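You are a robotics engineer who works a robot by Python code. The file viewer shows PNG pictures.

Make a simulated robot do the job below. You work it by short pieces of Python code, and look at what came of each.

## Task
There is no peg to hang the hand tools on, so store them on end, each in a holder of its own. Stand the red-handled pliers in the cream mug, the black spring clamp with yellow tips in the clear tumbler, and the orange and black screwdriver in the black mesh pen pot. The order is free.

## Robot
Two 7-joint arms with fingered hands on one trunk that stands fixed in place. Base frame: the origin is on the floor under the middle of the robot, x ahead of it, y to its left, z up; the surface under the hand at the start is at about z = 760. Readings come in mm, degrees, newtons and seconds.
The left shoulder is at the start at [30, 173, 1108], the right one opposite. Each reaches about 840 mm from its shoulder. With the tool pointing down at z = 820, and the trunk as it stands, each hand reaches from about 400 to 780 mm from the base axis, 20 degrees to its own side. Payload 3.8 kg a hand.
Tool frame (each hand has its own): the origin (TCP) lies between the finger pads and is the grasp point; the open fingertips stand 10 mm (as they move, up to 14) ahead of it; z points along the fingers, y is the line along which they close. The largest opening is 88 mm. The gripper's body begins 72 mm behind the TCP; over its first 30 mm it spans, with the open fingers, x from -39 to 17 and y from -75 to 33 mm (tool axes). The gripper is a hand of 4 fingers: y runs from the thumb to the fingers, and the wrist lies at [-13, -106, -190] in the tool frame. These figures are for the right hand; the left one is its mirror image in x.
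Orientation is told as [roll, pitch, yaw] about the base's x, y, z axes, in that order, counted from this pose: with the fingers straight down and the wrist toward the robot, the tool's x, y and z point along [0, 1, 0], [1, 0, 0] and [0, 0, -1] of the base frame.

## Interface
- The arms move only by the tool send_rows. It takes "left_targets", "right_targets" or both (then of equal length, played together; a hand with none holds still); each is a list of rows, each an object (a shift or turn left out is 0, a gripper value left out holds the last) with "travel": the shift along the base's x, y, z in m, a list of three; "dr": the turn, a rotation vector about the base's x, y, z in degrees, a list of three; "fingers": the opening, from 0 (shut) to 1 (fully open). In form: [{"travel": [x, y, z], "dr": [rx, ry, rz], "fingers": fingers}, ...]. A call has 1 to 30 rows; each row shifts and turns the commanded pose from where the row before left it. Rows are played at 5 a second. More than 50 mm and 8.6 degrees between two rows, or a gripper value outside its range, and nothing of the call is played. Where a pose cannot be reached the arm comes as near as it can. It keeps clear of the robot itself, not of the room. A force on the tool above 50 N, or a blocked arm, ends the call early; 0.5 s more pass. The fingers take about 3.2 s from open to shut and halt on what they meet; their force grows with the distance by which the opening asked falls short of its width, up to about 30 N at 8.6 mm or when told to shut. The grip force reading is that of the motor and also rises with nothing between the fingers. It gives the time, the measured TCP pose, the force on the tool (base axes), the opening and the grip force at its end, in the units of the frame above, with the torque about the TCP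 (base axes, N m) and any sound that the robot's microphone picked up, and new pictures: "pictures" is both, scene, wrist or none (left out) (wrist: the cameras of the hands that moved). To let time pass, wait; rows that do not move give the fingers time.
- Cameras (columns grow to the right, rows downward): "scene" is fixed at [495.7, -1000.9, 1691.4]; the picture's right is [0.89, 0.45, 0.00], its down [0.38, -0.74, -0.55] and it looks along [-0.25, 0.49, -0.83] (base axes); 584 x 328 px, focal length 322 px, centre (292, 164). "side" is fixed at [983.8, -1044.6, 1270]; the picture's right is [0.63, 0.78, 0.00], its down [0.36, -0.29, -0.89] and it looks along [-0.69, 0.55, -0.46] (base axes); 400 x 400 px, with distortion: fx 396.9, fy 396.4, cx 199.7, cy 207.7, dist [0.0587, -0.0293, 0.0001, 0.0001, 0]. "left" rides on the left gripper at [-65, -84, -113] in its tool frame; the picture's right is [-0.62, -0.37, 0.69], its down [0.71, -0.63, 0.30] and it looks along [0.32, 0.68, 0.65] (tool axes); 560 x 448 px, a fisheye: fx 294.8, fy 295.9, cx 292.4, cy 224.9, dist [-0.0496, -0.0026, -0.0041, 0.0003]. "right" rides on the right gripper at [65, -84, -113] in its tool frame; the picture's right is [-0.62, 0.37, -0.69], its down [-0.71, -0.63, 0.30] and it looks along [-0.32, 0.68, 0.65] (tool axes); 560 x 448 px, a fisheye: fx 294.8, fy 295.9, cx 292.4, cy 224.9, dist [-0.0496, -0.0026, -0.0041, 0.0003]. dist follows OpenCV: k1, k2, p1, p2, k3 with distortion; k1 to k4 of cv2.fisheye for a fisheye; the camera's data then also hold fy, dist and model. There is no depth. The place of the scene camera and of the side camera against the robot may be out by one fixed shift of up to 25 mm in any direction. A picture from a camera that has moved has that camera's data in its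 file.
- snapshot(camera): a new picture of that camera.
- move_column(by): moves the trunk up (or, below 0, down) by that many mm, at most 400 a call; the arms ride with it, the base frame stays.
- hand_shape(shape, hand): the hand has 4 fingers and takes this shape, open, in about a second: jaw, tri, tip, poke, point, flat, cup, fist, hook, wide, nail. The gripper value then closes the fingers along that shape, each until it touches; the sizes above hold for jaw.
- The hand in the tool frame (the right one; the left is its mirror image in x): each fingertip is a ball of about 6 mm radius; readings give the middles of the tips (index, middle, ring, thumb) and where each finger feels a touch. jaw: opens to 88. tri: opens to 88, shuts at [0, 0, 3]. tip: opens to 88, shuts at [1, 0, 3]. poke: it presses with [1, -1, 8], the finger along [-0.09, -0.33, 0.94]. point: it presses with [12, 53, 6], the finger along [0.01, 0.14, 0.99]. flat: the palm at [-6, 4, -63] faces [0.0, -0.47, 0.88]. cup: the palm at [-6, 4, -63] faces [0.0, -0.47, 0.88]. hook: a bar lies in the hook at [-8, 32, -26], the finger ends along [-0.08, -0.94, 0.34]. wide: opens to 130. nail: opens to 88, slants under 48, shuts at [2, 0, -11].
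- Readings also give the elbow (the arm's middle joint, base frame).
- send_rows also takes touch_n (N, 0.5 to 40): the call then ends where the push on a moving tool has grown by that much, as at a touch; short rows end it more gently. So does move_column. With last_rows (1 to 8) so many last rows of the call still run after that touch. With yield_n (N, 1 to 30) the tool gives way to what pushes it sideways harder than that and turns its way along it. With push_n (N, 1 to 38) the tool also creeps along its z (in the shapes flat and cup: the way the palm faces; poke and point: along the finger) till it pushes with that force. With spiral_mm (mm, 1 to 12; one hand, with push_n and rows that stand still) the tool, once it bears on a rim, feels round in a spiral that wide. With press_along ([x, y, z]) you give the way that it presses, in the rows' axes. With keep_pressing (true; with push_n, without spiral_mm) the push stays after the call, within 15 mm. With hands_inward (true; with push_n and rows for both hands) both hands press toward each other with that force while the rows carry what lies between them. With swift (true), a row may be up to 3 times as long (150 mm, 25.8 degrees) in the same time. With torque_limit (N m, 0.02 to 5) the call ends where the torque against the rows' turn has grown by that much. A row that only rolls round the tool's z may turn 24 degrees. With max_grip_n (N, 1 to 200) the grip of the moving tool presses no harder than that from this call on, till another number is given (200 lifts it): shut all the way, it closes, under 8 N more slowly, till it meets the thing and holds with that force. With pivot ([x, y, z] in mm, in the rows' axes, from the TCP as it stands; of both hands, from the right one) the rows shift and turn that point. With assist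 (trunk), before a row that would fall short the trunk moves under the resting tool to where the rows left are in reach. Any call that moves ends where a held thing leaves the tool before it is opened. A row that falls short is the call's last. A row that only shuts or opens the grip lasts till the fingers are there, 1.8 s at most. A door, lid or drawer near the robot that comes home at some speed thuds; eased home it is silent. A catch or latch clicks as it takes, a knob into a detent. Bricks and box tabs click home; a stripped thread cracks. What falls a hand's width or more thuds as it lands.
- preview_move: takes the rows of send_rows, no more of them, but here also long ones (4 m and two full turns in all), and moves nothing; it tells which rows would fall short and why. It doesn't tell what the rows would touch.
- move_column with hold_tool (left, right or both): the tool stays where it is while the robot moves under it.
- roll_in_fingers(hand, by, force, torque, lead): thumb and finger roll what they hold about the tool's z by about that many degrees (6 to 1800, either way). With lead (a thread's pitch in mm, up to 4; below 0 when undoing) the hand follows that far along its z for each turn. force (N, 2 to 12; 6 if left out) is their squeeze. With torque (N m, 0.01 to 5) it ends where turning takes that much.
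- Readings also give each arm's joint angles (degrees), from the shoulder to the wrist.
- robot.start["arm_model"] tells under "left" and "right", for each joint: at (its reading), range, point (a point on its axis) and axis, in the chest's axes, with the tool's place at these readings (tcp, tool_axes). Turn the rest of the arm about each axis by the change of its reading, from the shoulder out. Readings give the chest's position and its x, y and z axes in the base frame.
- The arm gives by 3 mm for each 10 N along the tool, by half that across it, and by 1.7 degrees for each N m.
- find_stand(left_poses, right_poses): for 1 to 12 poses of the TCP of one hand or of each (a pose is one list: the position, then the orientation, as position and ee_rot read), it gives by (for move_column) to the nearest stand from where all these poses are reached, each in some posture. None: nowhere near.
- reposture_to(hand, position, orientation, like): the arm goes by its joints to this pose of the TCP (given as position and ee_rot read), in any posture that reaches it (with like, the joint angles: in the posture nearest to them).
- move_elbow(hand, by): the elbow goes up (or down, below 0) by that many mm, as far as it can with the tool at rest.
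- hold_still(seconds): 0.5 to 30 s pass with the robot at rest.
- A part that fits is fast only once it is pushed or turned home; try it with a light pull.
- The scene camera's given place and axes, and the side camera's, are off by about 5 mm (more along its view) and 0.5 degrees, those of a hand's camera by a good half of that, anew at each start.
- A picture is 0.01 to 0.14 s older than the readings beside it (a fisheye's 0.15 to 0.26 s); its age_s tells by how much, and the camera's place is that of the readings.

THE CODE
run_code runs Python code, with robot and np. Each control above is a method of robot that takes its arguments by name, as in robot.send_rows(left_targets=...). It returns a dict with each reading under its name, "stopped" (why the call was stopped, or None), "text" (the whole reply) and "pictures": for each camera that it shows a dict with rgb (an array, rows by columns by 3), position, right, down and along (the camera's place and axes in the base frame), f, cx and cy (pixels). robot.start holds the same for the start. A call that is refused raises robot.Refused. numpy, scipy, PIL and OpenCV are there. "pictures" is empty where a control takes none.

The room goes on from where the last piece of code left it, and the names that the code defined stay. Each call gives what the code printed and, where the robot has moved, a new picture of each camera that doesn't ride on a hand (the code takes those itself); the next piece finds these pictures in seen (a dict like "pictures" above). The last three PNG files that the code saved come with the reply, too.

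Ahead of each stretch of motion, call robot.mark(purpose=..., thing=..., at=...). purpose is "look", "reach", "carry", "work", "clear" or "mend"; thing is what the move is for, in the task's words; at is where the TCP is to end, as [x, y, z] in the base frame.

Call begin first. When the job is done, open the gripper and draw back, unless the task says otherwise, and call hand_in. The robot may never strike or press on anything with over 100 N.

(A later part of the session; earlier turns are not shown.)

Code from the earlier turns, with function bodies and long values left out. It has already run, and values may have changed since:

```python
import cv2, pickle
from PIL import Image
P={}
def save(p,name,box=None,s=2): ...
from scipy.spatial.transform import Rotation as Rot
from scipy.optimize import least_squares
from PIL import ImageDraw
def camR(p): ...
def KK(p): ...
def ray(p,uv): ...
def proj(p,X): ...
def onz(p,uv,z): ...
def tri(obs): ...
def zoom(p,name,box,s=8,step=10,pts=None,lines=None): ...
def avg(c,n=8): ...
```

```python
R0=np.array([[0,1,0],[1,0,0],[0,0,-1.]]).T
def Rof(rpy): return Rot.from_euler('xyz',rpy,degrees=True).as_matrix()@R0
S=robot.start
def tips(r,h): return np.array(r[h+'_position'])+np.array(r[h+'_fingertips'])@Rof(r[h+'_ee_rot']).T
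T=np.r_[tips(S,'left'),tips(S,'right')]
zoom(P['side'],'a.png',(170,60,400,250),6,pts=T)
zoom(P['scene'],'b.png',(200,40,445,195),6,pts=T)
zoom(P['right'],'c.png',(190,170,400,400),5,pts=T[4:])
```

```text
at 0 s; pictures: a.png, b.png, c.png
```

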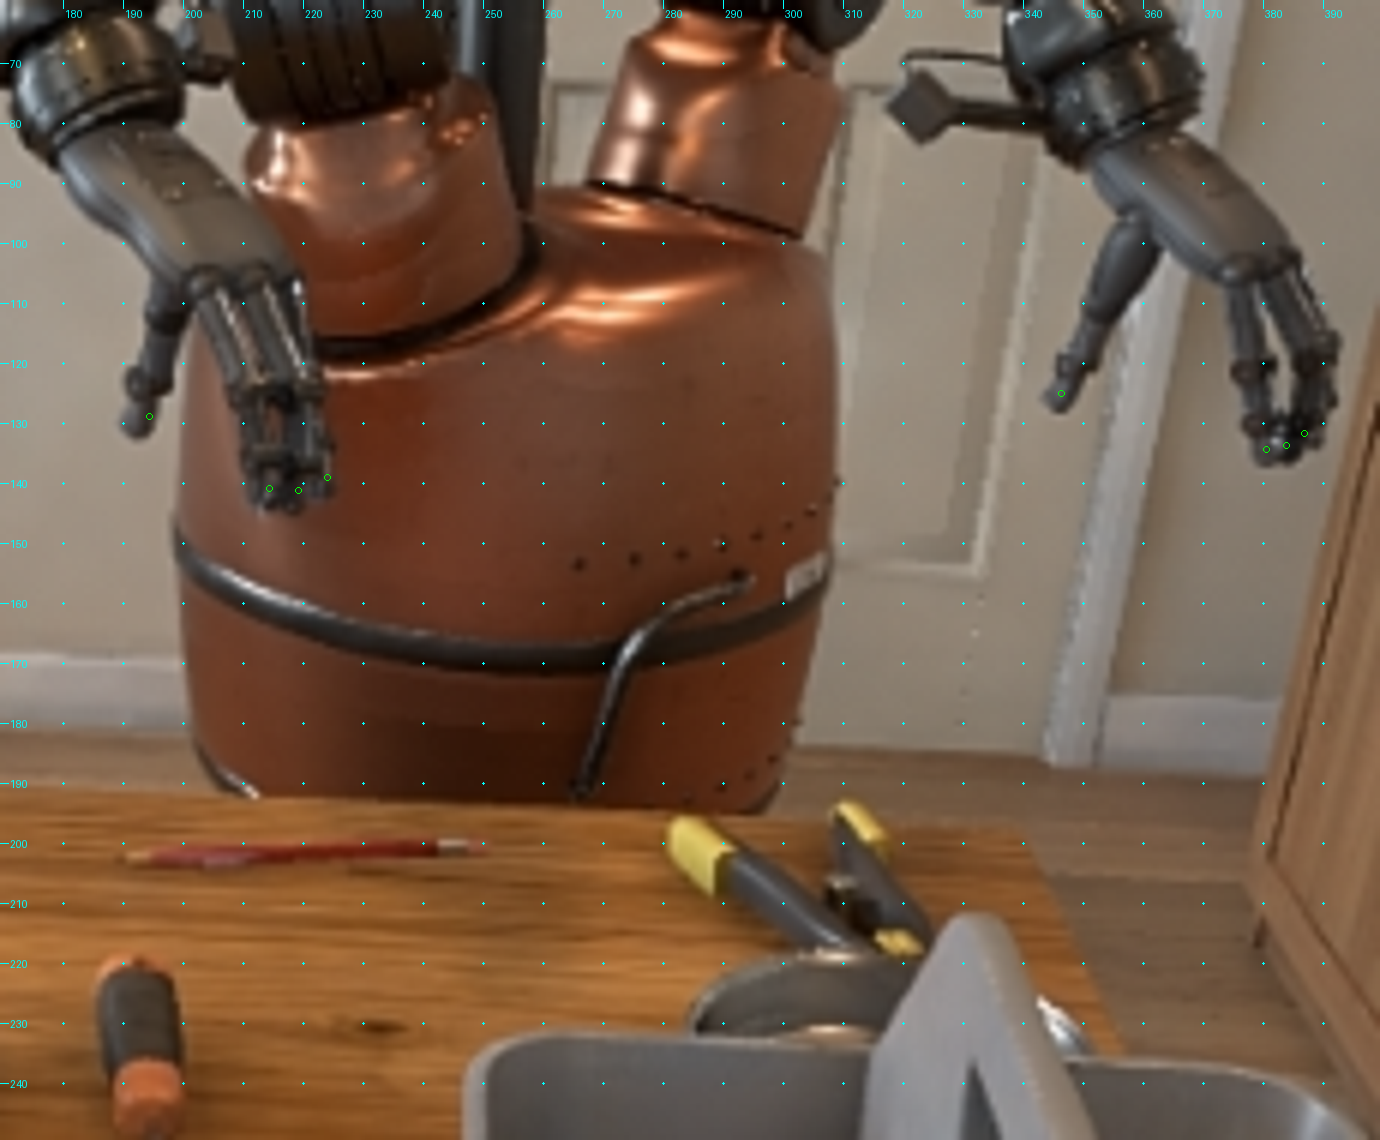

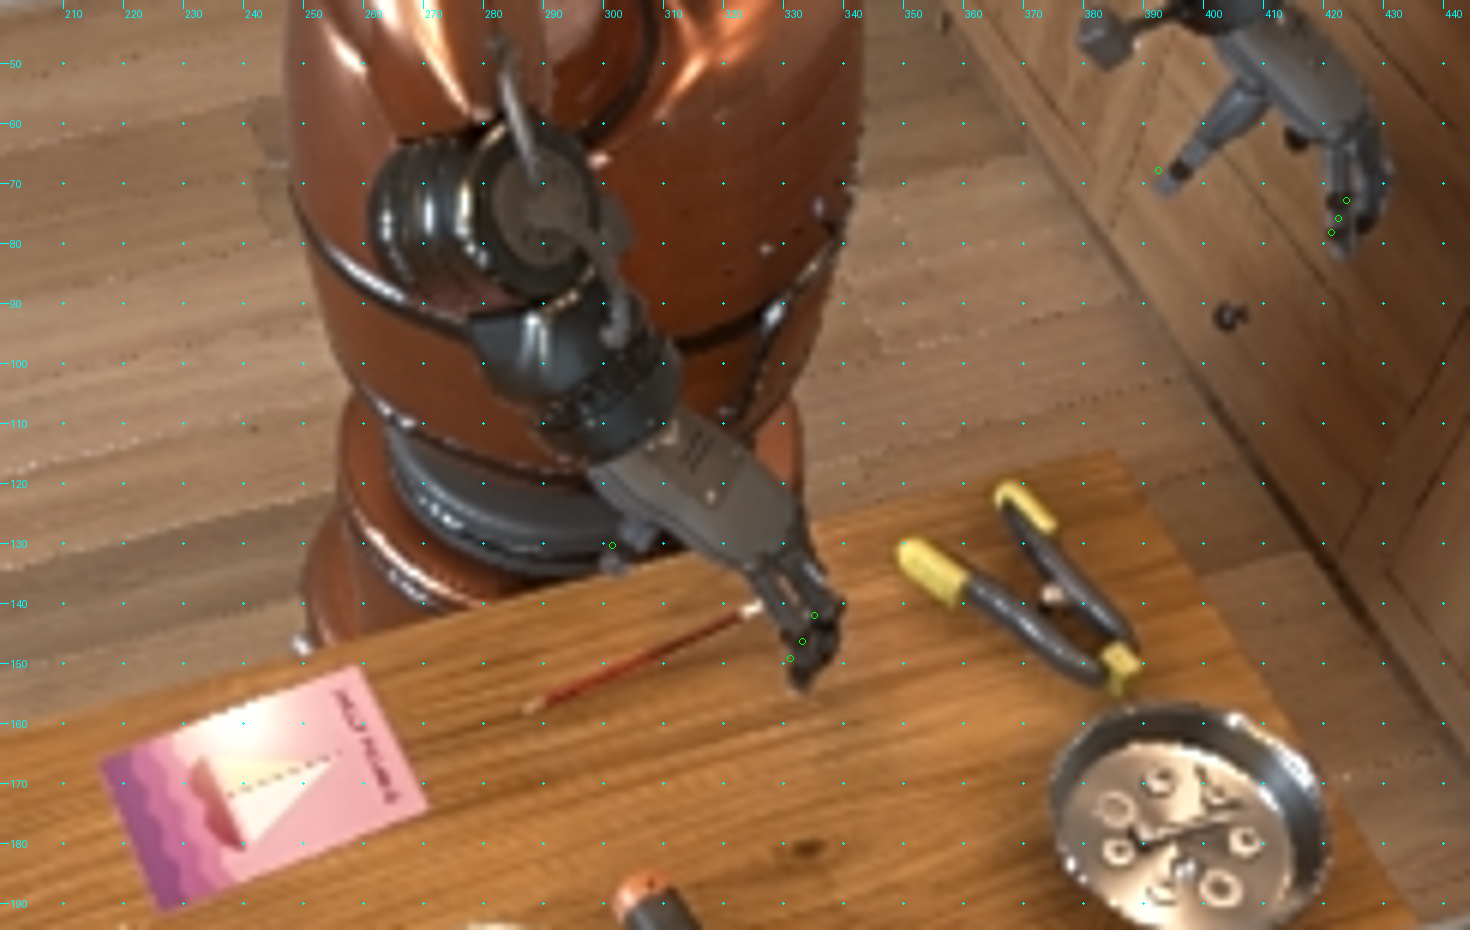

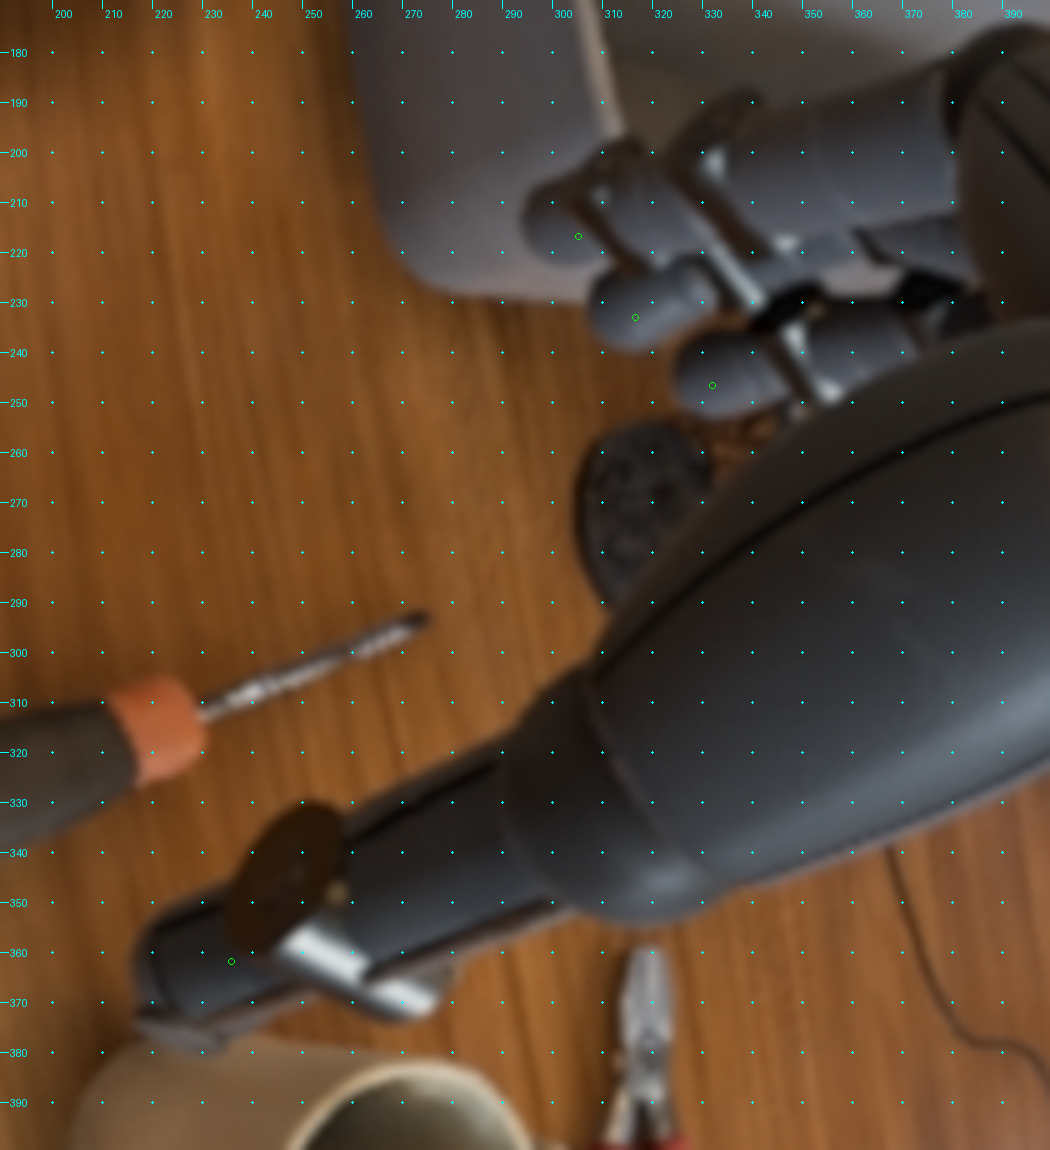

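```python
OBS={
'knot':dict(scene=(334.0,180.9),side=(232.3,230.5),right=(147.1,253.1)),
'tcorner':dict(scene=(385.2,114.5),side=(340,197.5),right=(46.1,57.1),left=(441.1,328.3)),
'card1':dict(scene=(271,174.7),side=(162.7,210.3),right=(107.5,416)),
'card2':dict(scene=(259,150.2),side=(165.5,192.5)),
'card3':dict(scene=(226.3,191.8),side=(104.2,210.2)),
'card4':dict(scene=(215.8,166.5),side=(111.3,192.8)),
'sdtip':dict(scene=(340.2,239.9),side=(199,277),right=(275.5,293)),
'sdhole':dict(scene=(308.2,186.6),side=(192.8,219.7),right=(174,331.5)),
'board':dict(scene=(219.3,254),side=(47.8,244.5),right=(390.8,415.8)),
'pivot':dict(scene=(374.8,138.5),right=(91.5,100.9),left=(531.1,214.1)),
'pen1':dict(scene=(323,141.7),side=(242.5,200.8),right=(29.9,227.5)),
'pen2':dict(scene=(289,157.2),side=(194.8,202.3),right=(54.3,350)),
'washer':dict(scene=(385.5,174),right=(174.1,137.9),left=(529.3,104.5)),
'nut':dict(scene=(392.8,169.7),right=(172.1,117.9),left=(509.9,108.1)),
'mugrim':dict(scene=(281.5,205.9),side=(141.3,207.3),right=(270,413)),
}
flat=['knot','tcorner','card1','card2','card3','card4']
KN=[('side',T[7],(192.3,129.5)),('side',T[3],(345.8,125.7)),('side',T[5],(217.8,142.3)),('scene',T[3],(393.8,70.3)),('scene',T[7],(301.7,133.2)),('scene',T[6],(332.8,152.8)),('scene',T[0],(423.2,80.7))]
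cams=['scene','side','left','right']
def adj(p,x):
    # correction in the camera's own axes
    q=dict(p); R=camR(p)
    q['position']=np.array(p['position'])+R.T@x[:3]
    R2=Rot.from_rotvec(x[3:6],degrees=True).as_matrix()@R
    q['right'],q['down'],q['along']=R2; return q
names=list(OBS)
X0=np.array([tri([(P[c],uv) for c,uv in OBS[n].items()])[0] for n in names])
def res(x):
    C={c:adj(P[c],x[6*i:6*i+6]) for i,c in enumerate(cams)}
    X=x[25:].reshape(-1,3); r=[]
    for n,Xn in zip(names,X):
        for c,uv in OBS[n].items(): r+=list((proj(C[c],Xn)[0]-uv)/0.6)
        if n in flat: r.append((Xn[2]-x[24])/0.5)
    for c,Xk,uv in KN: r+=list((proj(C[c],Xk)[0]-uv)/1.0)
    for i,c in enumerate(cams):
        sp,sr=(12,.5) if i<2 else (2.5,.35)
        r+=list(x[6*i:6*i+3]/sp)+list(x[6*i+3:6*i+6]/sr)
    r.append((x[24]-760)/5)
    return np.array(r)
sol=least_squares(res,np.r_[np.zeros(24),760,X0.ravel()],loss='soft_l1')
x=sol.x
np.set_printoptions(precision=2)
print(x[:24].reshape(4,6),x[24],sol.cost)
CX={c:x[6*i:6*i+6].copy() for i,c in enumerate(cams)}
C={c:adj(P[c],CX[c]) for c in cams}
for n,Xn in zip(names,x[25:].reshape(-1,3)): print(n,Xn,[ (proj(C[c],Xn)[0]-uv).round(1) for c,uv in OBS[n].items()])
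np.set_printoptions(precision=1)
```

```text
[[ 4.05 -2.99  0.97 -0.31  0.35  0.07]
 [ 4.21 -5.01  8.82  0.06  0.02 -0.15]
 [ 0.75  1.14 -1.75  0.11 -0.2  -0.23]
 [-0.34  1.25  0.96  0.17 -0.38 -0.09]] 758.2203505291977 140.59400800980848
knot [ 367.07 -438.29  758.28] [array([-0. , -0.1]), array([0.5, 0.2]), array([-0. ,  0.2])]
tcorner [425.37 -71.   758.24] [array([-0.5, -0.2]), array([-0. ,  0.1]), array([0.7, 0.2]), array([-0.1,  0.2])]
card1 [ 164.39 -512.09  758.12] [array([-0.2, -0.4]), array([-0.2, -0.4]), array([ 0.2, -0.2])]
card2 [  76.89 -442.19  758.2 ] [array([0.1, 0.1]), array([-0. , -0.2])]
card3 [  66.11 -637.51  758.24] [array([ 0.1, -0.2]), array([-0.1,  0.2])]
card4 [ -22.   -570.01  758.22] [array([ 0.2, -0.2]), array([-0.2,  0.1])]
sdtip [ 463.89 -625.06  763.67] [array([-0.6,  0.4]), array([-0.4, -0.1]), array([-0.1, -0.9])]
sdhole [ 305.6  -515.83  790.61] [array([-0.2,  0.1]), array([ 0.2, -0. ]), array([ 0., -0.])]
board [ 341.19 -869.58  882.16] [array([40.2, 33.4]), array([ 0.2, -0.3]), array([-0.1,  5.2])]
pivot [ 433.6  -224.58  783.37] [array([0.3, 0.2]), array([-0.6, -0. ]), array([ 0. , -0.2])]
pen1 [ 268.26 -307.21  762.45] [array([0.1, 0.4]), array([ 0.3, -0.2]), array([-0.1,  0.1])]
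pen2 [ 189.06 -419.97  761.24] [array([ 0.6, -0.4]), array([-0.4,  0.2]), array([-0.,  0.])]
washer [ 513.52 -346.19  774.08] [array([-0. ,  0.4]), array([-0.1, -0.2]), array([ 0.1, -0. ])]
nut [ 530.57 -319.41  780.4 ] [array([ 0.5, -0.4]), array([0.2, 0.2]), array([0.1, 0.1])]
mugrim [ 275.42 -639.63  852.59] [array([-0.6, -0.8]), array([0. , 0.4]), array([ 0.1, -0.1])]
at 0 s; pictures: none, as the robot has not moved
```

```python
OBS['board'].pop('right')
X0=np.array([tri([(P[c],uv) for c,uv in OBS[n].items()])[0] for n in names])
sol=least_squares(res,np.r_[np.zeros(24),760,X0.ravel()],loss='soft_l1'); x=sol.x
print(x[:24].reshape(4,6).round(2).tolist(),x[24],sol.cost)
CX={c:x[6*i:6*i+6].copy() for i,c in enumerate(cams)}
C={c:adj(P[c],CX[c]) for c in cams}
PT=dict(zip(names,x[25:].reshape(-1,3))); ZT=x[24]
for n in PT: print(n,PT[n])
sa=lambda x,y:(x/8+174.5,y/8+169.5)
sb=lambda x,y:(x/6+324.5,y/6+104.5)
sc=lambda x,y:(x/6+19.5,y/6+179.5)
sd=lambda x,y:(x/6+169.5,y/6+59.5)
ra=lambda x,y:(x/5+9.5,y/5+44.5)
rb=lambda x,y:(x/4+39.5,y/4+229.5)
lc=lambda x,y:(x/5+419.5,y/5+29.5)
def circ(c,n=60):
    t=np.linspace(0,2*np.pi,n); return np.c_[c[0]+c[3]*np.cos(t),c[1]+c[3]*np.sin(t),np.full(n,c[2])]
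def fitc(obs,x0):
    def f(c): return [np.linalg.norm(onz(p,uv,c[2])[:2]-c[:2])-c[3] for p,L in obs for uv in L]
    s=least_squares(f,x0); return s.x,np.abs(s.fun).max()
mug=fitc([(C['scene'],[sa(*q) for q in [(743,295),(856,191),(969,288),(856,393)]]),(C['side'],[sc(*q) for q in [(624,178),(735,120),(838,160),(725,215)]]),(C['right'],[rb(*q) for q in [(812,750),(935,607),(1033,715),(910,861)]])],[275,-640,852,40])
tum=fitc([(C['scene'],[sa(*q) for q in [(112,425),(232,306),(338,398),(212,515),(150,340),(300,472)]]),(C['side'],[sc(*q) for q in [(79,130),(190,76),(292,105),(180,156),(120,157),(260,78)]])],[90,-760,852,40])
pot=fitc([(C['scene'],[sb(*q) for q in [(174,980),(262,885),(367,990),(280,1086)]]),(C['side'],[sc(*q) for q in [(955,585),(1100,494),(1249,585),(1100,682)]])],[600,-730,852,40])
potb=fitc([(C['scene'],[sb(*q) for q in [(144,1030),(240,1126),(225,945),(322,1040)]]),(C['side'],[sc(*q) for q in [(964,835),(1100,941),(1240,835),(1100,735)]])],[600,-730,760,40])
print('mug',mug,'\ntum',tum,'\npot',pot,'\npotb',potb)
print('pl tip',tri([(C['scene'],sa(1064,836)),(C['side'],sc(660,668)),(C['right'],rb(1117,518))]))
print('pl piv',tri([(C['scene'],sa(932,846)),(C['side'],sc(540,634)),(C['right'],rb(1119,612))]))
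print('pl h1',tri([(C['scene'],sa(568,814)),(C['side'],sc(251,531))]))
print('pl h2',tri([(C['scene'],sa(568,936)),(C['side'],sc(170,601)),(C['right'],rb(1135,861))]))
print('pl r1',tri([(C['scene'],sa(856,815)),(C['side'],sc(494,602)),(C['right'],rb(1089,675))]))
print('pl r2',tri([(C['scene'],sa(861,894)),(C['side'],sc(447,649)),(C['right'],rb(1132,671))]))
print('cl h1',tri([(C['scene'],sb(152,160)),(C['side'],sd(678,828)),(C['right'],ra(132,475))]))
print('cl h2',tri([(C['scene'],sb(252,98)),(C['side'],sd(842,812)),(C['right'],ra(146,235)),(C['left'],lc(487,1418))]))
print('cl tip top',tri([(C['scene'],sb(382,280)),(C['right'],ra(619,271)),(C['left'],lc(446,641))]))
print('cl pad back top',tri([(C['scene'],sb(361,256)),(C['right'],ra(556,274)),(C['left'],lc(478,720))]))
print('sd butt',tri([(C['scene'],sa(1042,130)),(C['right'],rb(475,428))]))
print('sd neck',tri([(C['scene'],sa(1177,340)),(C['side'],sc(1054,410)),(C['right'],rb(755,332))]))
L=[circ(mug[0]),circ(tum[0]),circ(pot[0]),circ([*tum[0][:2],ZT,33]),circ([*mug[0][:2],ZT,38])]
zoom(C['scene'],'a.png',(175,170,395,300),6,lines=L)
zoom(C['side'],'b.png',(20,180,260,345),6,lines=L)
def ortho(p,x0,x1,y0,y1,z,s=4):
    xs=np.arange(x0,x1,1/s); ys=np.arange(y1,y0,-1/s)
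    XX,YY=np.meshgrid(xs,ys); uv=proj(p,np.c_[XX.ravel(),YY.ravel(),np.full(XX.size,z)]).astype(np.float32)
    im=Image.fromarray(cv2.remap(p['rgb'],uv[:,0].reshape(XX.shape),uv[:,1].reshape(XX.shape),cv2.INTER_CUBIC))
    d=ImageDraw.Draw(im)
    for X in range(int(np.ceil(x0/20))*20,int(x1),20):
        d.text(((X-x0)*s,0),str(X),fill='cyan')
        for Y in range(int(np.ceil(y0/20))*20,int(y1),20):
            a,b=(X-x0)*s,(y1-Y)*s; d.ellipse([a-1,b-1,a+1,b+1],fill='cyan'); d.text((0,b-5),str(Y),fill='cyan')
    return np.array(im)
Image.fromarray(np.hstack([ortho(C[c],350,510,-320,-120,776,4) for c in ['scene','left','right']])).save('c.png')
```

```text
[[-1.35, -7.07, 2.63, -0.1, 0.05, 0.04], [3.92, -2.87, 8.65, -0.05, -0.01, -0.1], [0.8, 1.34, -1.32, 0.14, -0.17, -0.22], [0.5, 0.99, 1.82, 0.06, -0.22, 0.03]] 758.3124362329146 9.594808707785807
knot [ 367.5 -438.1  758.4]
tcorner [425.4 -70.7 758.3]
card1 [ 165.2 -512.5  758.2]
card2 [  77.6 -442.1  758.3]
card3 [  66.5 -637.2  758.3]
card4 [ -21.2 -569.8  758.3]
sdtip [ 464.3 -624.8  763.3]
sdhole [ 306.3 -515.8  790.8]
board [ 169.1 -825.2  775.9]
pivot [ 433.8 -224.1  783. ]
pen1 [ 268.5 -307.3  762.5]
pen2 [ 189.6 -420.3  761.6]
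washer [ 513.7 -345.6  773.9]
nut [ 530.7 -318.8  780.2]
mugrim [ 276.5 -639.7  852.7]
mug (array([ 277.1, -640.8,  854.6,   40. ]), np.float64(1.40661528127022)) 
tum (array([  99.2, -779.8,  850.7,   38.8]), np.float64(2.093085915987956)) 
pot (array([ 563.1, -695.3,  856.4,   41.8]), np.float64(1.6522068183106242)) 
potb (array([ 562.8, -693.5,  763.6,   41.7]), np.float64(1.162968234100319))
pl tip (array([ 420. , -760.3,  769.7]), array([1. , 0.8, 0.7]))
pl piv (array([ 381.6, -783.2,  770.7]), array([1.2, 0.3, 1.1]))
pl h1 (array([ 259.5, -831.3,  765.1]), array([0.6, 0.6]))
pl h2 (array([ 280.6, -866.9,  764.5]), array([1.1, 1.1, 0.3]))
pl r1 (array([ 351.2, -785.1,  766.2]), array([0.2, 0.2, 0.2]))
pl r2 (array([ 364.6, -808.6,  766.9]), array([0.8, 0.5, 1.3]))
cl h1 (array([ 338.2, -220.7,  771.1]), array([1.6, 1.2, 0.7]))
cl h2 (array([ 376.5, -146.8,  771.7]), array([0.6, 0.6, 0.6, 0.8]))
cl tip top (array([ 493.1, -257.4,  784.1]), array([0.5, 0.6, 0.5]))
cl pad back top (array([ 476.1, -246.7,  783.4]), array([0.9, 1. , 0.1]))
sd butt (array([ 291.6, -508.4,  774.9]), array([0.6, 0.6]))
sd neck (array([ 380.3, -568.8,  770.1]), array([2.4, 2. , 1.5]))
at 0 s; pictures: a.png, b.png, c.png
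```

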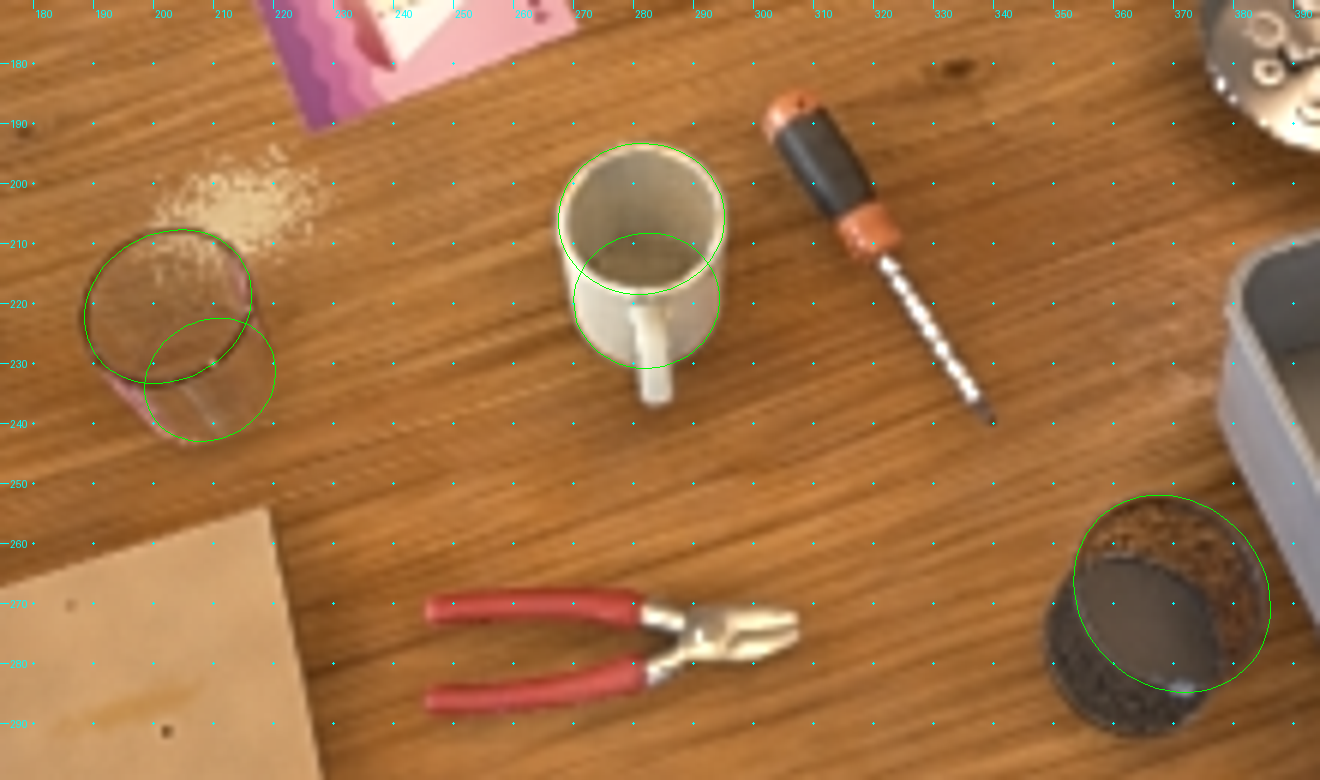

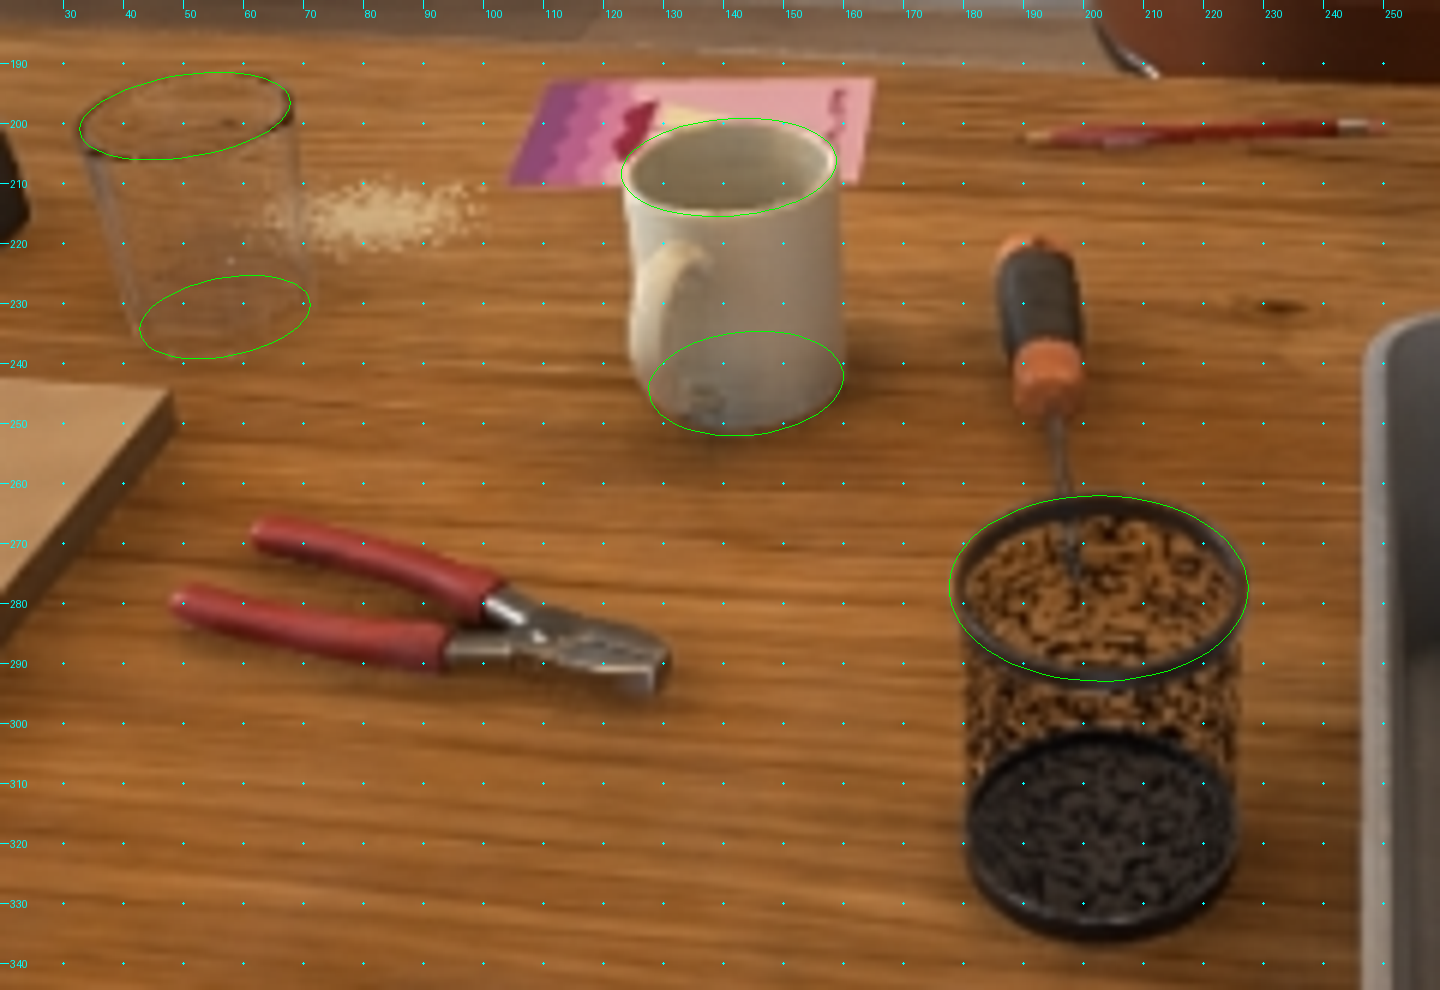

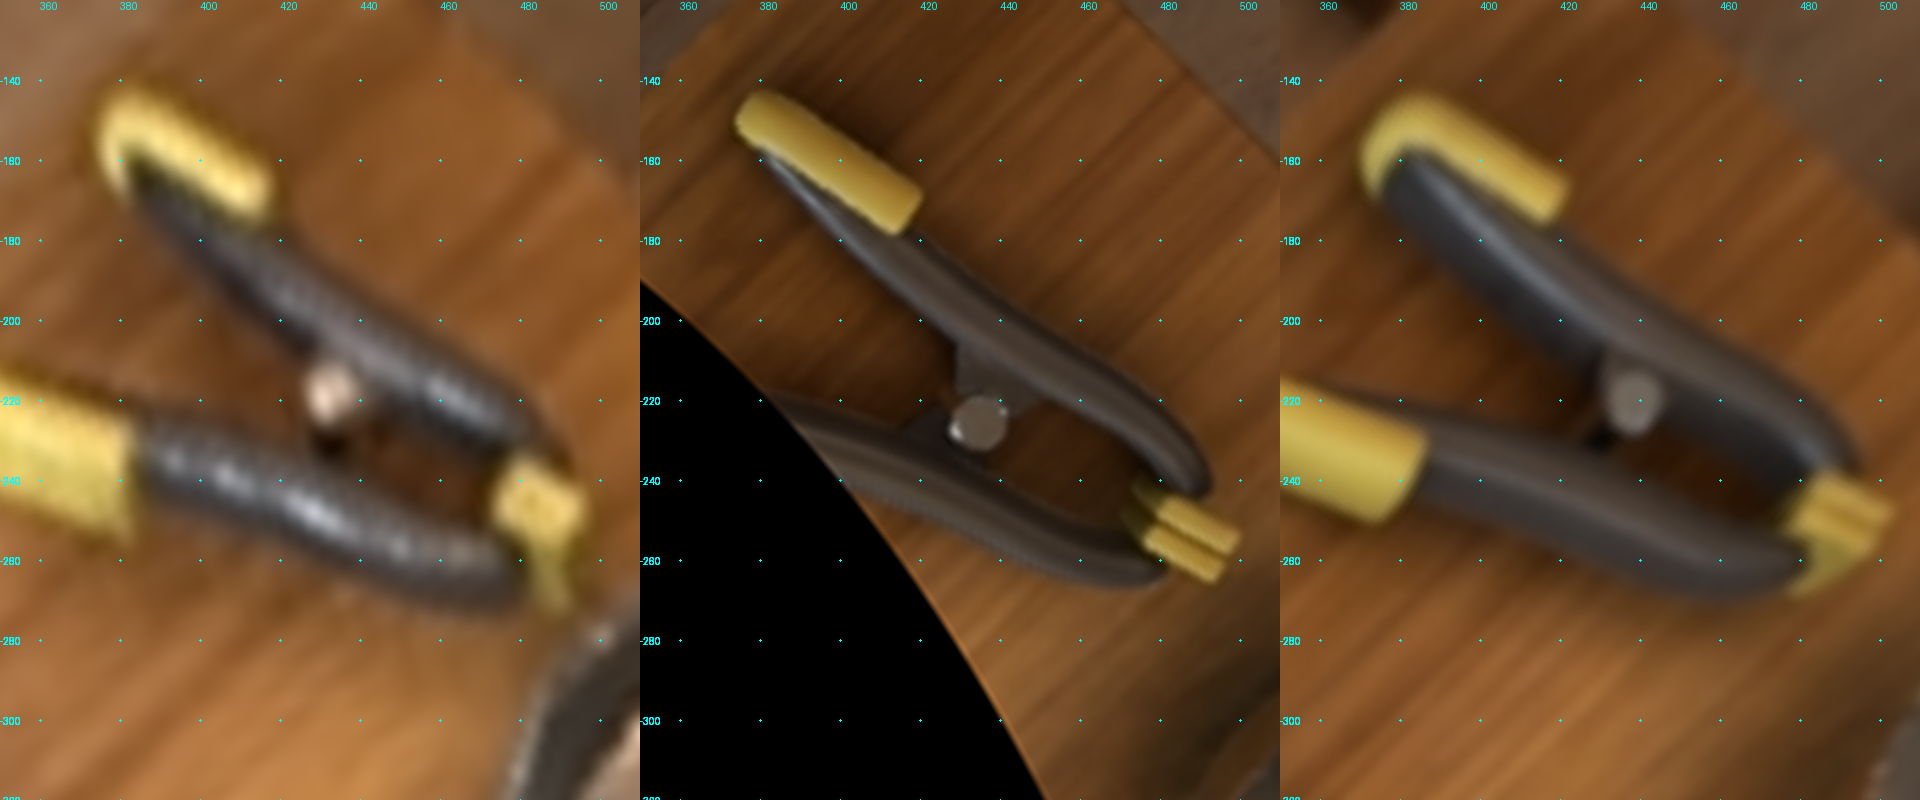

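```python
def ortho2(p,tip,ang,z,L=220,W=60,s=5):
    # columns: distance from the tip, rows: side offset (up = left of the butt->tip direction)
    a=np.array([np.cos(np.radians(ang)),np.sin(np.radians(ang))]); n=np.array([-a[1],a[0]])
    ds=np.arange(L,-15,-1/s); ws=np.arange(W,-W,-1/s); D,Wm=np.meshgrid(ds,ws)
    XY=np.array(tip[:2])-D.reshape(-1,1)*a+Wm.reshape(-1,1)*n
    uv=proj(p,np.c_[XY,np.full(len(XY),z)]).astype(np.float32)
    im=Image.fromarray(cv2.remap(p['rgb'],uv[:,0].reshape(D.shape),uv[:,1].reshape(D.shape),cv2.INTER_CUBIC)); d=ImageDraw.Draw(im)
    for X in range(0,L,10):
        d.text(((L-X)*s,0),str(X),fill='cyan')
        for Y in range(-W//10*10+10,W,10):
            u,v=(L-X)*s,(W-Y)*s; d.ellipse([u-1,v-1,u+1,v+1],fill='cyan' if Y else 'red'); d.text((0,v-5),str(Y),fill='cyan')
    return np.array(im)
Image.fromarray(np.vstack([ortho2(C[c],(493,-257.4),-28.5,771,L=175) for c in ['scene','left','right']])).save('a.png')
Image.fromarray(np.vstack([ortho2(C[c],(420,-760.3),30.7,766,L=195,W=40) for c in ['scene','side','right']])).save('b.png')
Image.fromarray(np.vstack([ortho2(C[c],(464.3,-624.8),-34,773,L=230,W=30) for c in ['scene','side','right']])).save('c.png')
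print('caddy rim corner',tri([(C['scene'],sb(340,660)),(C['side'],sd(480,1055)),(C['right'],(313,197))]))
print('caddy handle top',tri([(C['scene'],sb(728,635)),(C['side'],sd(975,918)),(C['right'],(374,122))]))
for uv in [(380,222),(400,262),(420,299)]: print(onz(C['scene'],uv,875))
bowl=fitc([(C['scene'],[sb(*q) for q in [(299,410),(420,313),(580,445),(480,549)]]),(C['left'],[lc(*q) for q in [(177,240),(420,57),(688,300),(470,478)]]),(C['right'],[ra(*q) for q in [(715,330),(900,192),(1150,450),(990,601)]])],[540,-340,800,70]);print(bowl)
```

```text
caddy rim corner (array([ 540.1, -548.1,  873. ]), array([ 1.1, 10.5,  9.5]))
caddy handle top (array([ 674.2, -519.7,  968.4]), array([2.6, 2.2, 1.5]))
[ 545.1 -571.4  875. ]
[ 624.9 -653.   875. ]
[ 692.8 -717.5  875. ]
(array([ 550.1, -349.9,  799.3,   75.7]), np.float64(1.4428661869640251))
at 0 s; pictures: a.png, b.png, c.png
```

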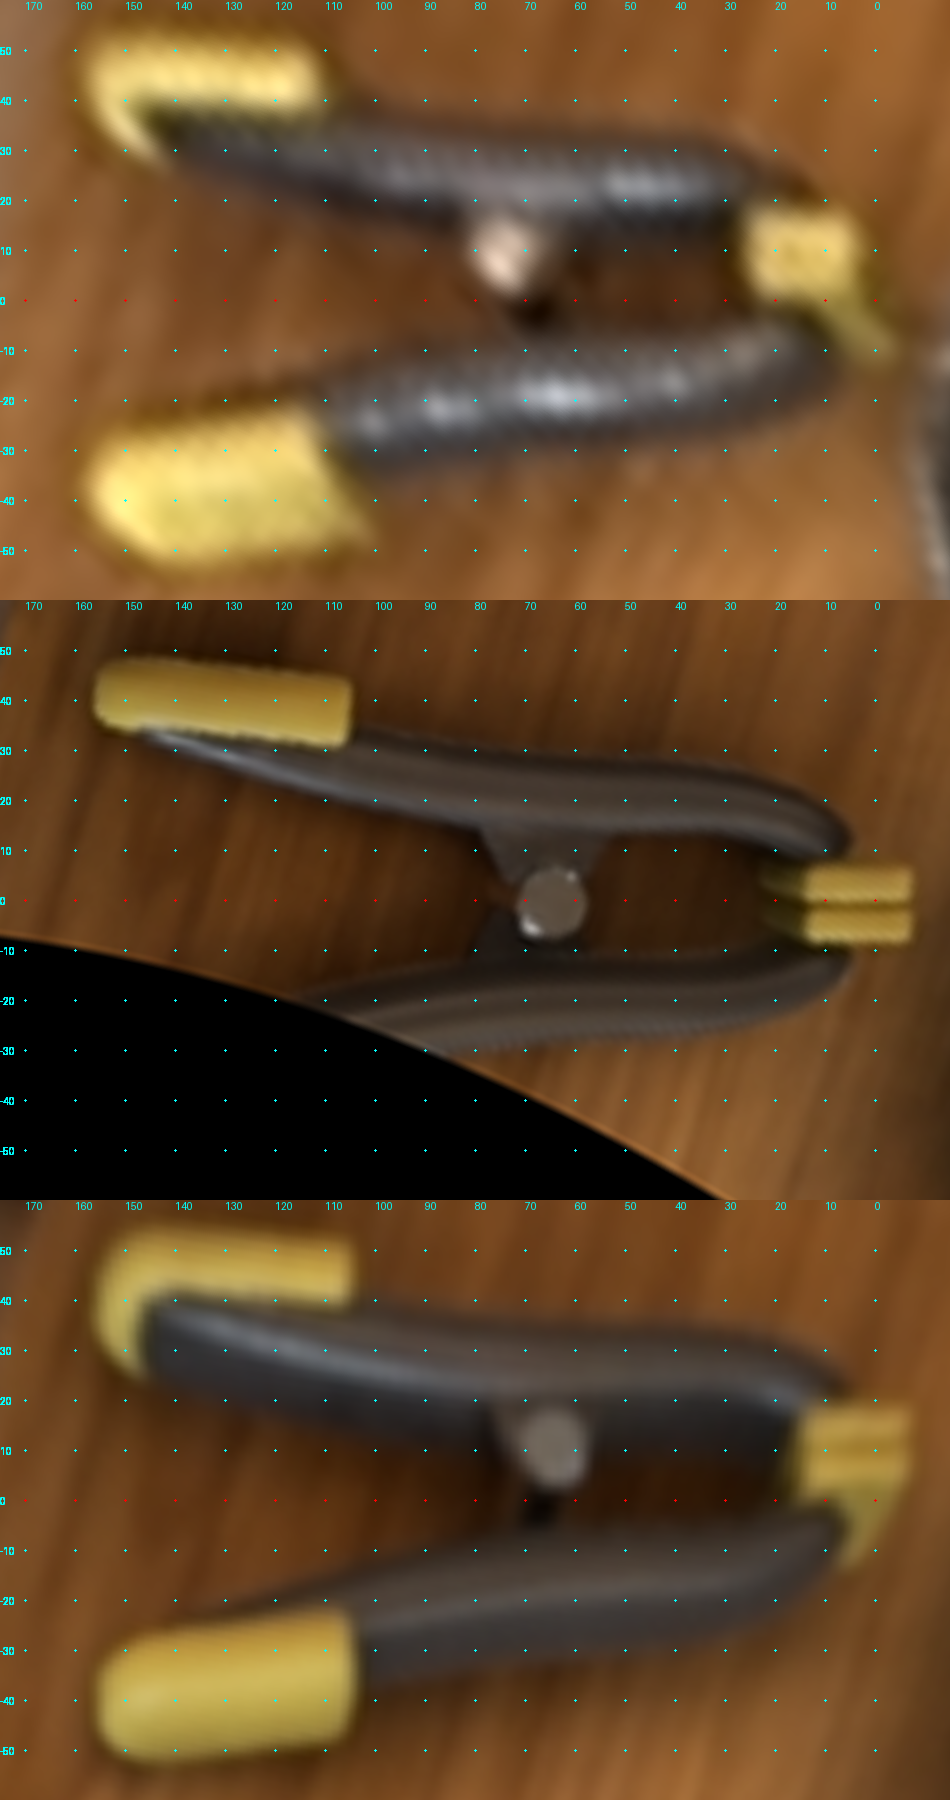

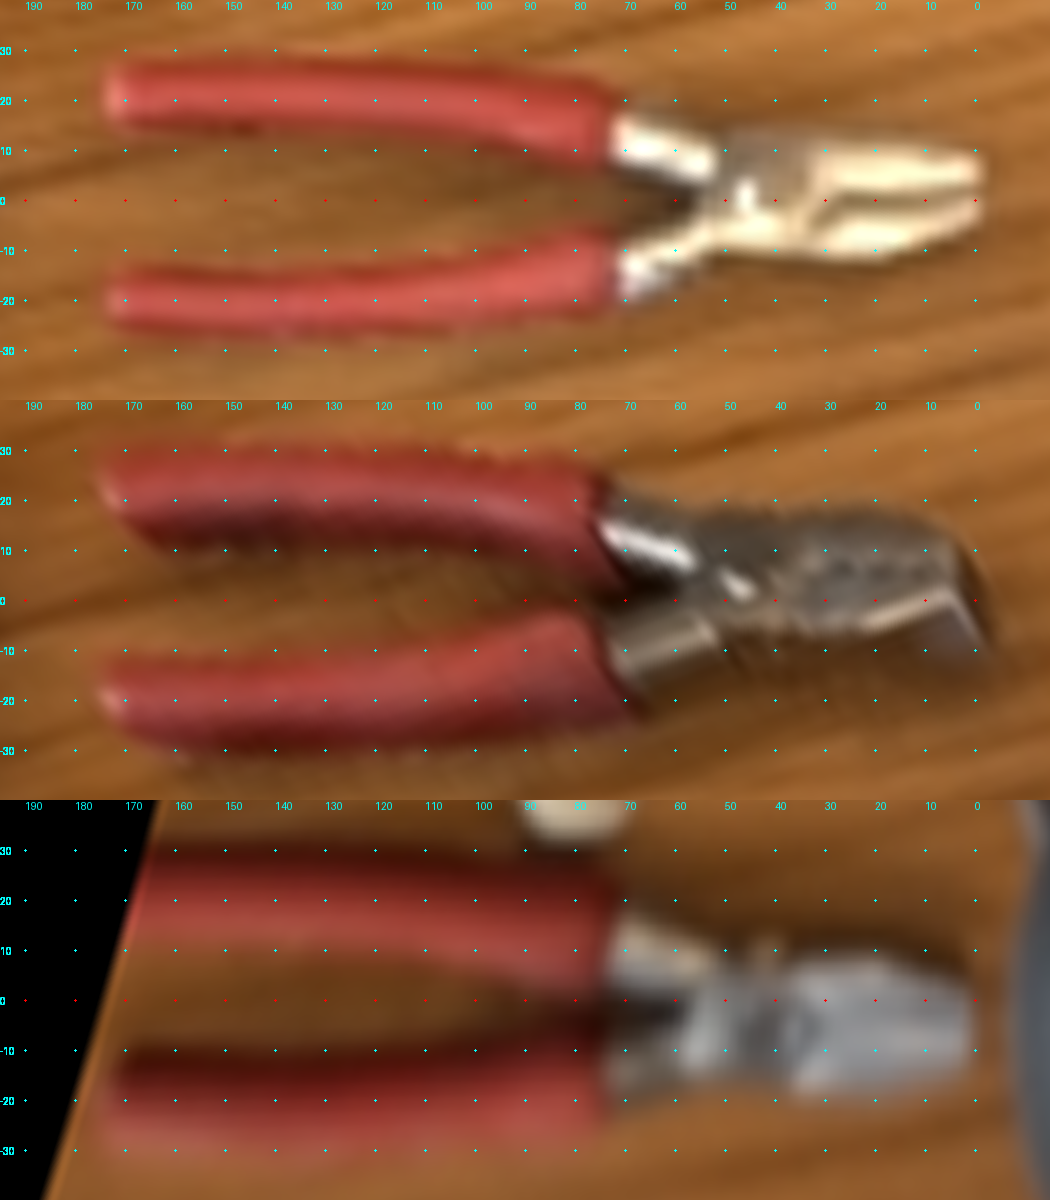

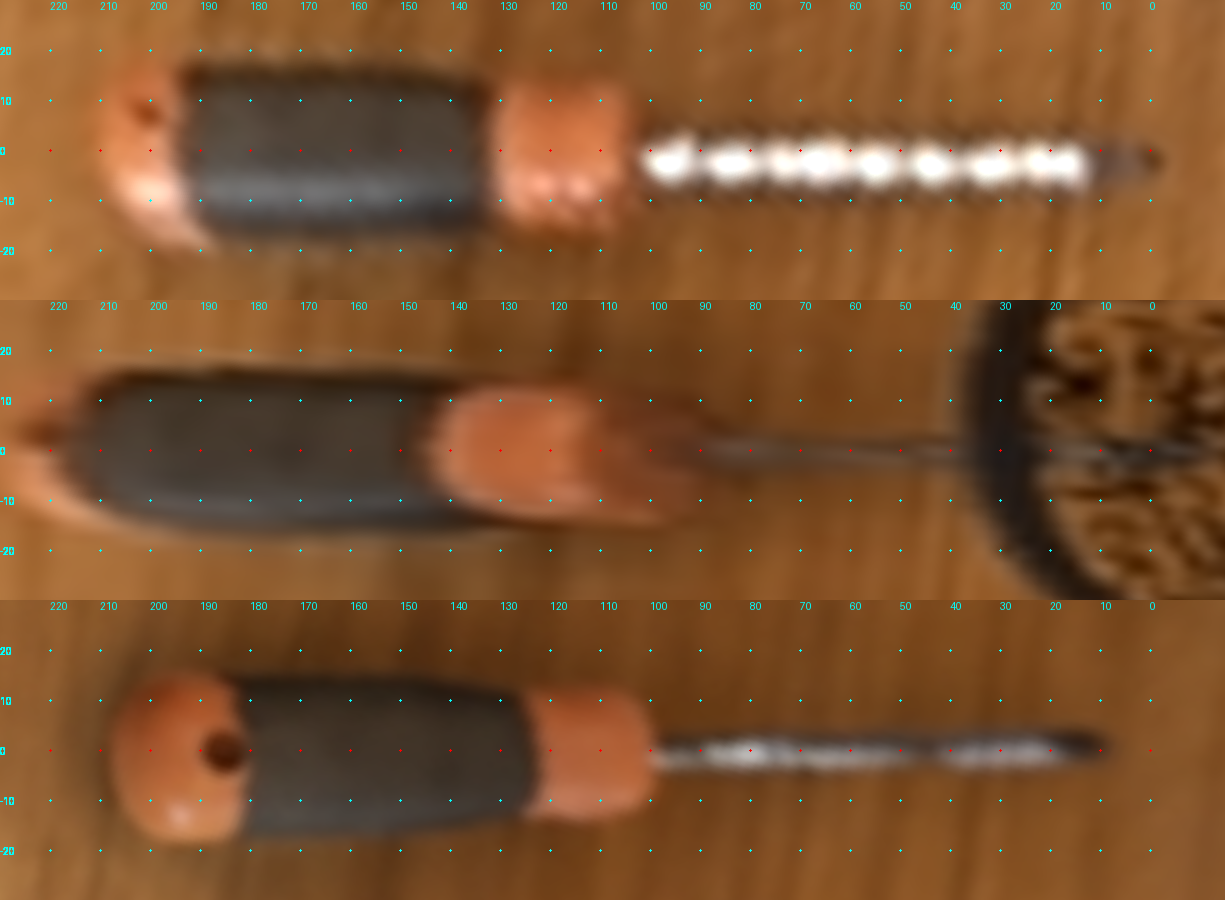

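```python
from scipy.spatial.transform import Slerp
from scipy.interpolate import BSpline
def U(a): return np.array([np.cos(np.radians(a)),np.sin(np.radians(a)),0])
EZ=np.array([0,0,1.])
def rv(ax,deg): return Rot.from_rotvec(np.array(ax,float)/np.linalg.norm(ax)*deg,degrees=True).as_matrix()
def RH(psi,t=0): # y at azimuth psi; t>0 tips the tool's +x down, t<0 tips -x down
    return rv(U(psi),-t)@Rof([0,0,psi])
def rpy(R): return Rot.from_matrix(R@R0.T).as_euler('xyz',degrees=True)
def dR(A,B): return Rot.from_matrix(B@A.T).as_rotvec(degrees=True)
print(RH(0,60)[:,0])
last=robot.start
def cur(): return np.array(last['right_position']),Rof(last['right_ee_rot'])
def torows(poses,start=None):
    p,R=start or cur(); rows=[]
    for q in poses:
        r=dict(travel=((np.array(q[0])-p)/1000).tolist(),dr=dR(R,q[1]).tolist())
        if len(q)>2 and q[2] is not None: r['fingers']=float(q[2])
        rows.append(r); p,R=np.array(q[0]),q[1]
    return rows
def prev(poses):
    r=robot.preview_move(right_targets=torows(poses)); print(r['text']); return r
AM=robot.start['arm_model']['right']
def fk(q,ch=1107.6):
    R=np.eye(3);t=np.zeros(3);pts=[]
    for i in range(7):
        p=np.array(AM['point'][i]); pts.append(R@p+t)
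        Ri=rv(AM['axis'][i],q[i]-AM['at'][i]); t=t+R@(p-Ri@p); R=R@Ri
    o=np.array([0,0,ch])
    return R@np.array(AM['tcp'])+t+o,R@np.array(AM['tool_axes']).T,np.array(pts)+o
LIM=np.array(AM['range'])
def ik(p,R,q0,ch=1107.6):
    def f(q):
        a,b,_=fk(q,ch); return np.r_[a-p,dR(R,b)*4,(q-q0)*0.03]
    s=least_squares(f,np.clip(q0,LIM[:,0]+2.1,LIM[:,1]-2.1),bounds=(LIM[:,0]+2,LIM[:,1]-2)); return s.x,np.linalg.norm(s.fun[:6])
def track(poses,q0,ch=1107.6):
    q=np.array(q0,float); p,R,_=fk(q,ch)
    for P_ in poses:
        n=int(max(np.linalg.norm(P_[0]-p)/60,np.linalg.norm(dR(R,P_[1]))/15))+1; em=0
        for s in np.arange(1,n+1)/n:
            q,e=ik(p+(P_[0]-p)*s,Rot.from_rotvec(dR(R,P_[1])*s,degrees=True).as_matrix()@R,q,ch); em=max(em,e)
        p,R=P_[0],P_[1]; J=fk(q,ch)[2]
        print(p.round(),q.round(),'err',round(e,1),round(em,1),'elbow',J[3].round(),'wrist',J[5].round())
    return q
MUG=mug[0][:3].copy();TUM=tum[0][:3].copy();POT=np.array([563,-694.6,856.4])
at=lambda p,z:np.array([p[0],p[1],z])
g_sd=at(np.array([464.3,-624.8,0])-172*U(-34),774)
g_cl=at(np.array([493,-257.4,0])-137*U(-28.5),773)
g_pl=at(np.array([420,-760.3,0])-122*U(30.7),769)
seq1=[(g_sd+80*EZ,RH(56,12)),(g_sd,RH(56,12)),(g_sd+120*EZ,RH(56,12)),(at(POT,1050),RH(-90,-70)),(at(POT,925),RH(-90,-58))]
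seq2=[(g_cl+100*EZ,RH(61.5,5)),(g_cl,RH(61.5,5)),(g_cl+100*EZ,RH(61.5,5)),(at(TUM,1020),RH(-115,-85)),(at(TUM,910),RH(-115,-75))]
seq3=[(g_pl+100*EZ,RH(-59.3,0)),(g_pl,RH(-59.3,0)),(g_pl+150*EZ,RH(-59.3,0)),(at(MUG,1000),RH(-45,85)),(at(MUG,885),RH(-45,75))]
q=track(seq1,last['right_joint angles']);print()
q=track(seq2,q);print()
q=track(seq3,q,1107.6-90)
prev(seq1);prev(seq2);prev(seq3)
print(robot.find_stand(right_poses=[[*p,*rpy(R)] for p,R in seq3])['text'])
```

```text
[ 0.   0.5 -0.9]
[ 322. -529.  854.] [  60.   36.   -6.   92. -139.  -53.   25.] err 0.0 0.0 elbow [ 137. -434. 1268.] wrist [ 240. -601. 1042.]
[ 322. -529.  774.] [  63.   47.   -4.   87. -136.  -48.   19.] err 0.0 0.0 elbow [ 148. -458. 1209.] wrist [ 240. -601.  962.]
[ 322. -529.  894.] [  58.   31.   -6.   93. -141.  -56.   29.] err 0.0 0.0 elbow [ 129. -420. 1294.] wrist [ 240. -601. 1082.]
[ 563. -695. 1050.] [ 49.  41.   1.  72. -19. -21.  79.] err 0.0 0.0 elbow [ 187. -416. 1254.] wrist [ 380. -589. 1103.]
[ 563. -695.  925.] [ 45.  53.  -8.  65. -14. -18.  73.] err 0.0 0.0 elbow [ 224. -419. 1193.] wrist [ 395. -589. 1015.]

[ 373. -192.  873.] [ 16.  29.  -8. 133. -97. -22.  12.] err 0.0 0.0 elbow [ 207. -316. 1339.] wrist [ 319. -283. 1063.]
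[ 373. -192.  773.] [ 17.  48. -12. 127. -73. -29. -17.] err 0.0 0.0 elbow [ 278. -319. 1258.] wrist [ 319. -283.  963.]
[ 373. -192.  873.] [ 11.  29. -13. 133. -96. -24.  11.] err 0.0 0.0 elbow [ 212. -304. 1342.] wrist [ 319. -283. 1063.]
[  99. -780. 1020.] [ 89.  33. -11. 103. -37. -70. 109.] err 0.0 0.0 elbow [  25. -450. 1276.] wrist [ -28. -603. 1024.]
[  99. -780.  910.] [ 88.  45. -13.  97. -34. -68. 100.] err 0.0 0.0 elbow [  32. -480. 1213.] wrist [ -25. -605.  947.]

[ 315. -823.  869.] [  50.   56.  -55.   40. -121.  -45.  148.] err 0.0 0.0 elbow [ 185. -447. 1094.] wrist [ 250. -738. 1059.]
[ 315. -823.  769.] [  54.   65.  -50.   38. -116.  -36.  143.] err 0.0 0.0 elbow [ 185. -457. 1040.] wrist [ 250. -738.  959.]
[ 315. -823.  919.] [  50.   53.  -58.   35. -123.  -51.  152.] err 0.0 0.0 elbow [ 178. -447. 1109.] wrist [ 250. -738. 1109.]
[ 277. -641. 1000.] [ -15.   88. -106.  113. -142.    2.  140.] err 0.0 0.0 elbow [ 350. -135. 1055.] wrist [ 335. -433. 1029.]
[ 277. -641.  885.] [ -11.   90.  -94.  112. -136.    6.  147.] err 0.0 0.0 elbow [ 353. -152. 1030.] wrist [ 330. -439.  946.]
every row is in reach
right fingertips at the last pose, as now bent (base frame): [[568.0, -742.0, 929.0], [562.0, -743.0, 916.0], [552.0, -743.0, 906.0], [565.0, -643.0, 925.0]]
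every row is in reach
right fingertips at the last pose, as now bent (base frame): [[82.0, -824.0, 915.0], [79.0, -824.0, 901.0], [74.0, -821.0, 888.0], [122.0, -734.0, 910.0]]
every row is in reach
right fingertips at the last pose, as now bent (base frame): [[312.0, -675.0, 880.0], [310.0, -679.0, 893.0], [309.0, -679.0, 908.0], [242.0, -605.0, 885.0]]
by: None
at 0 s; pictures: scene, side
```

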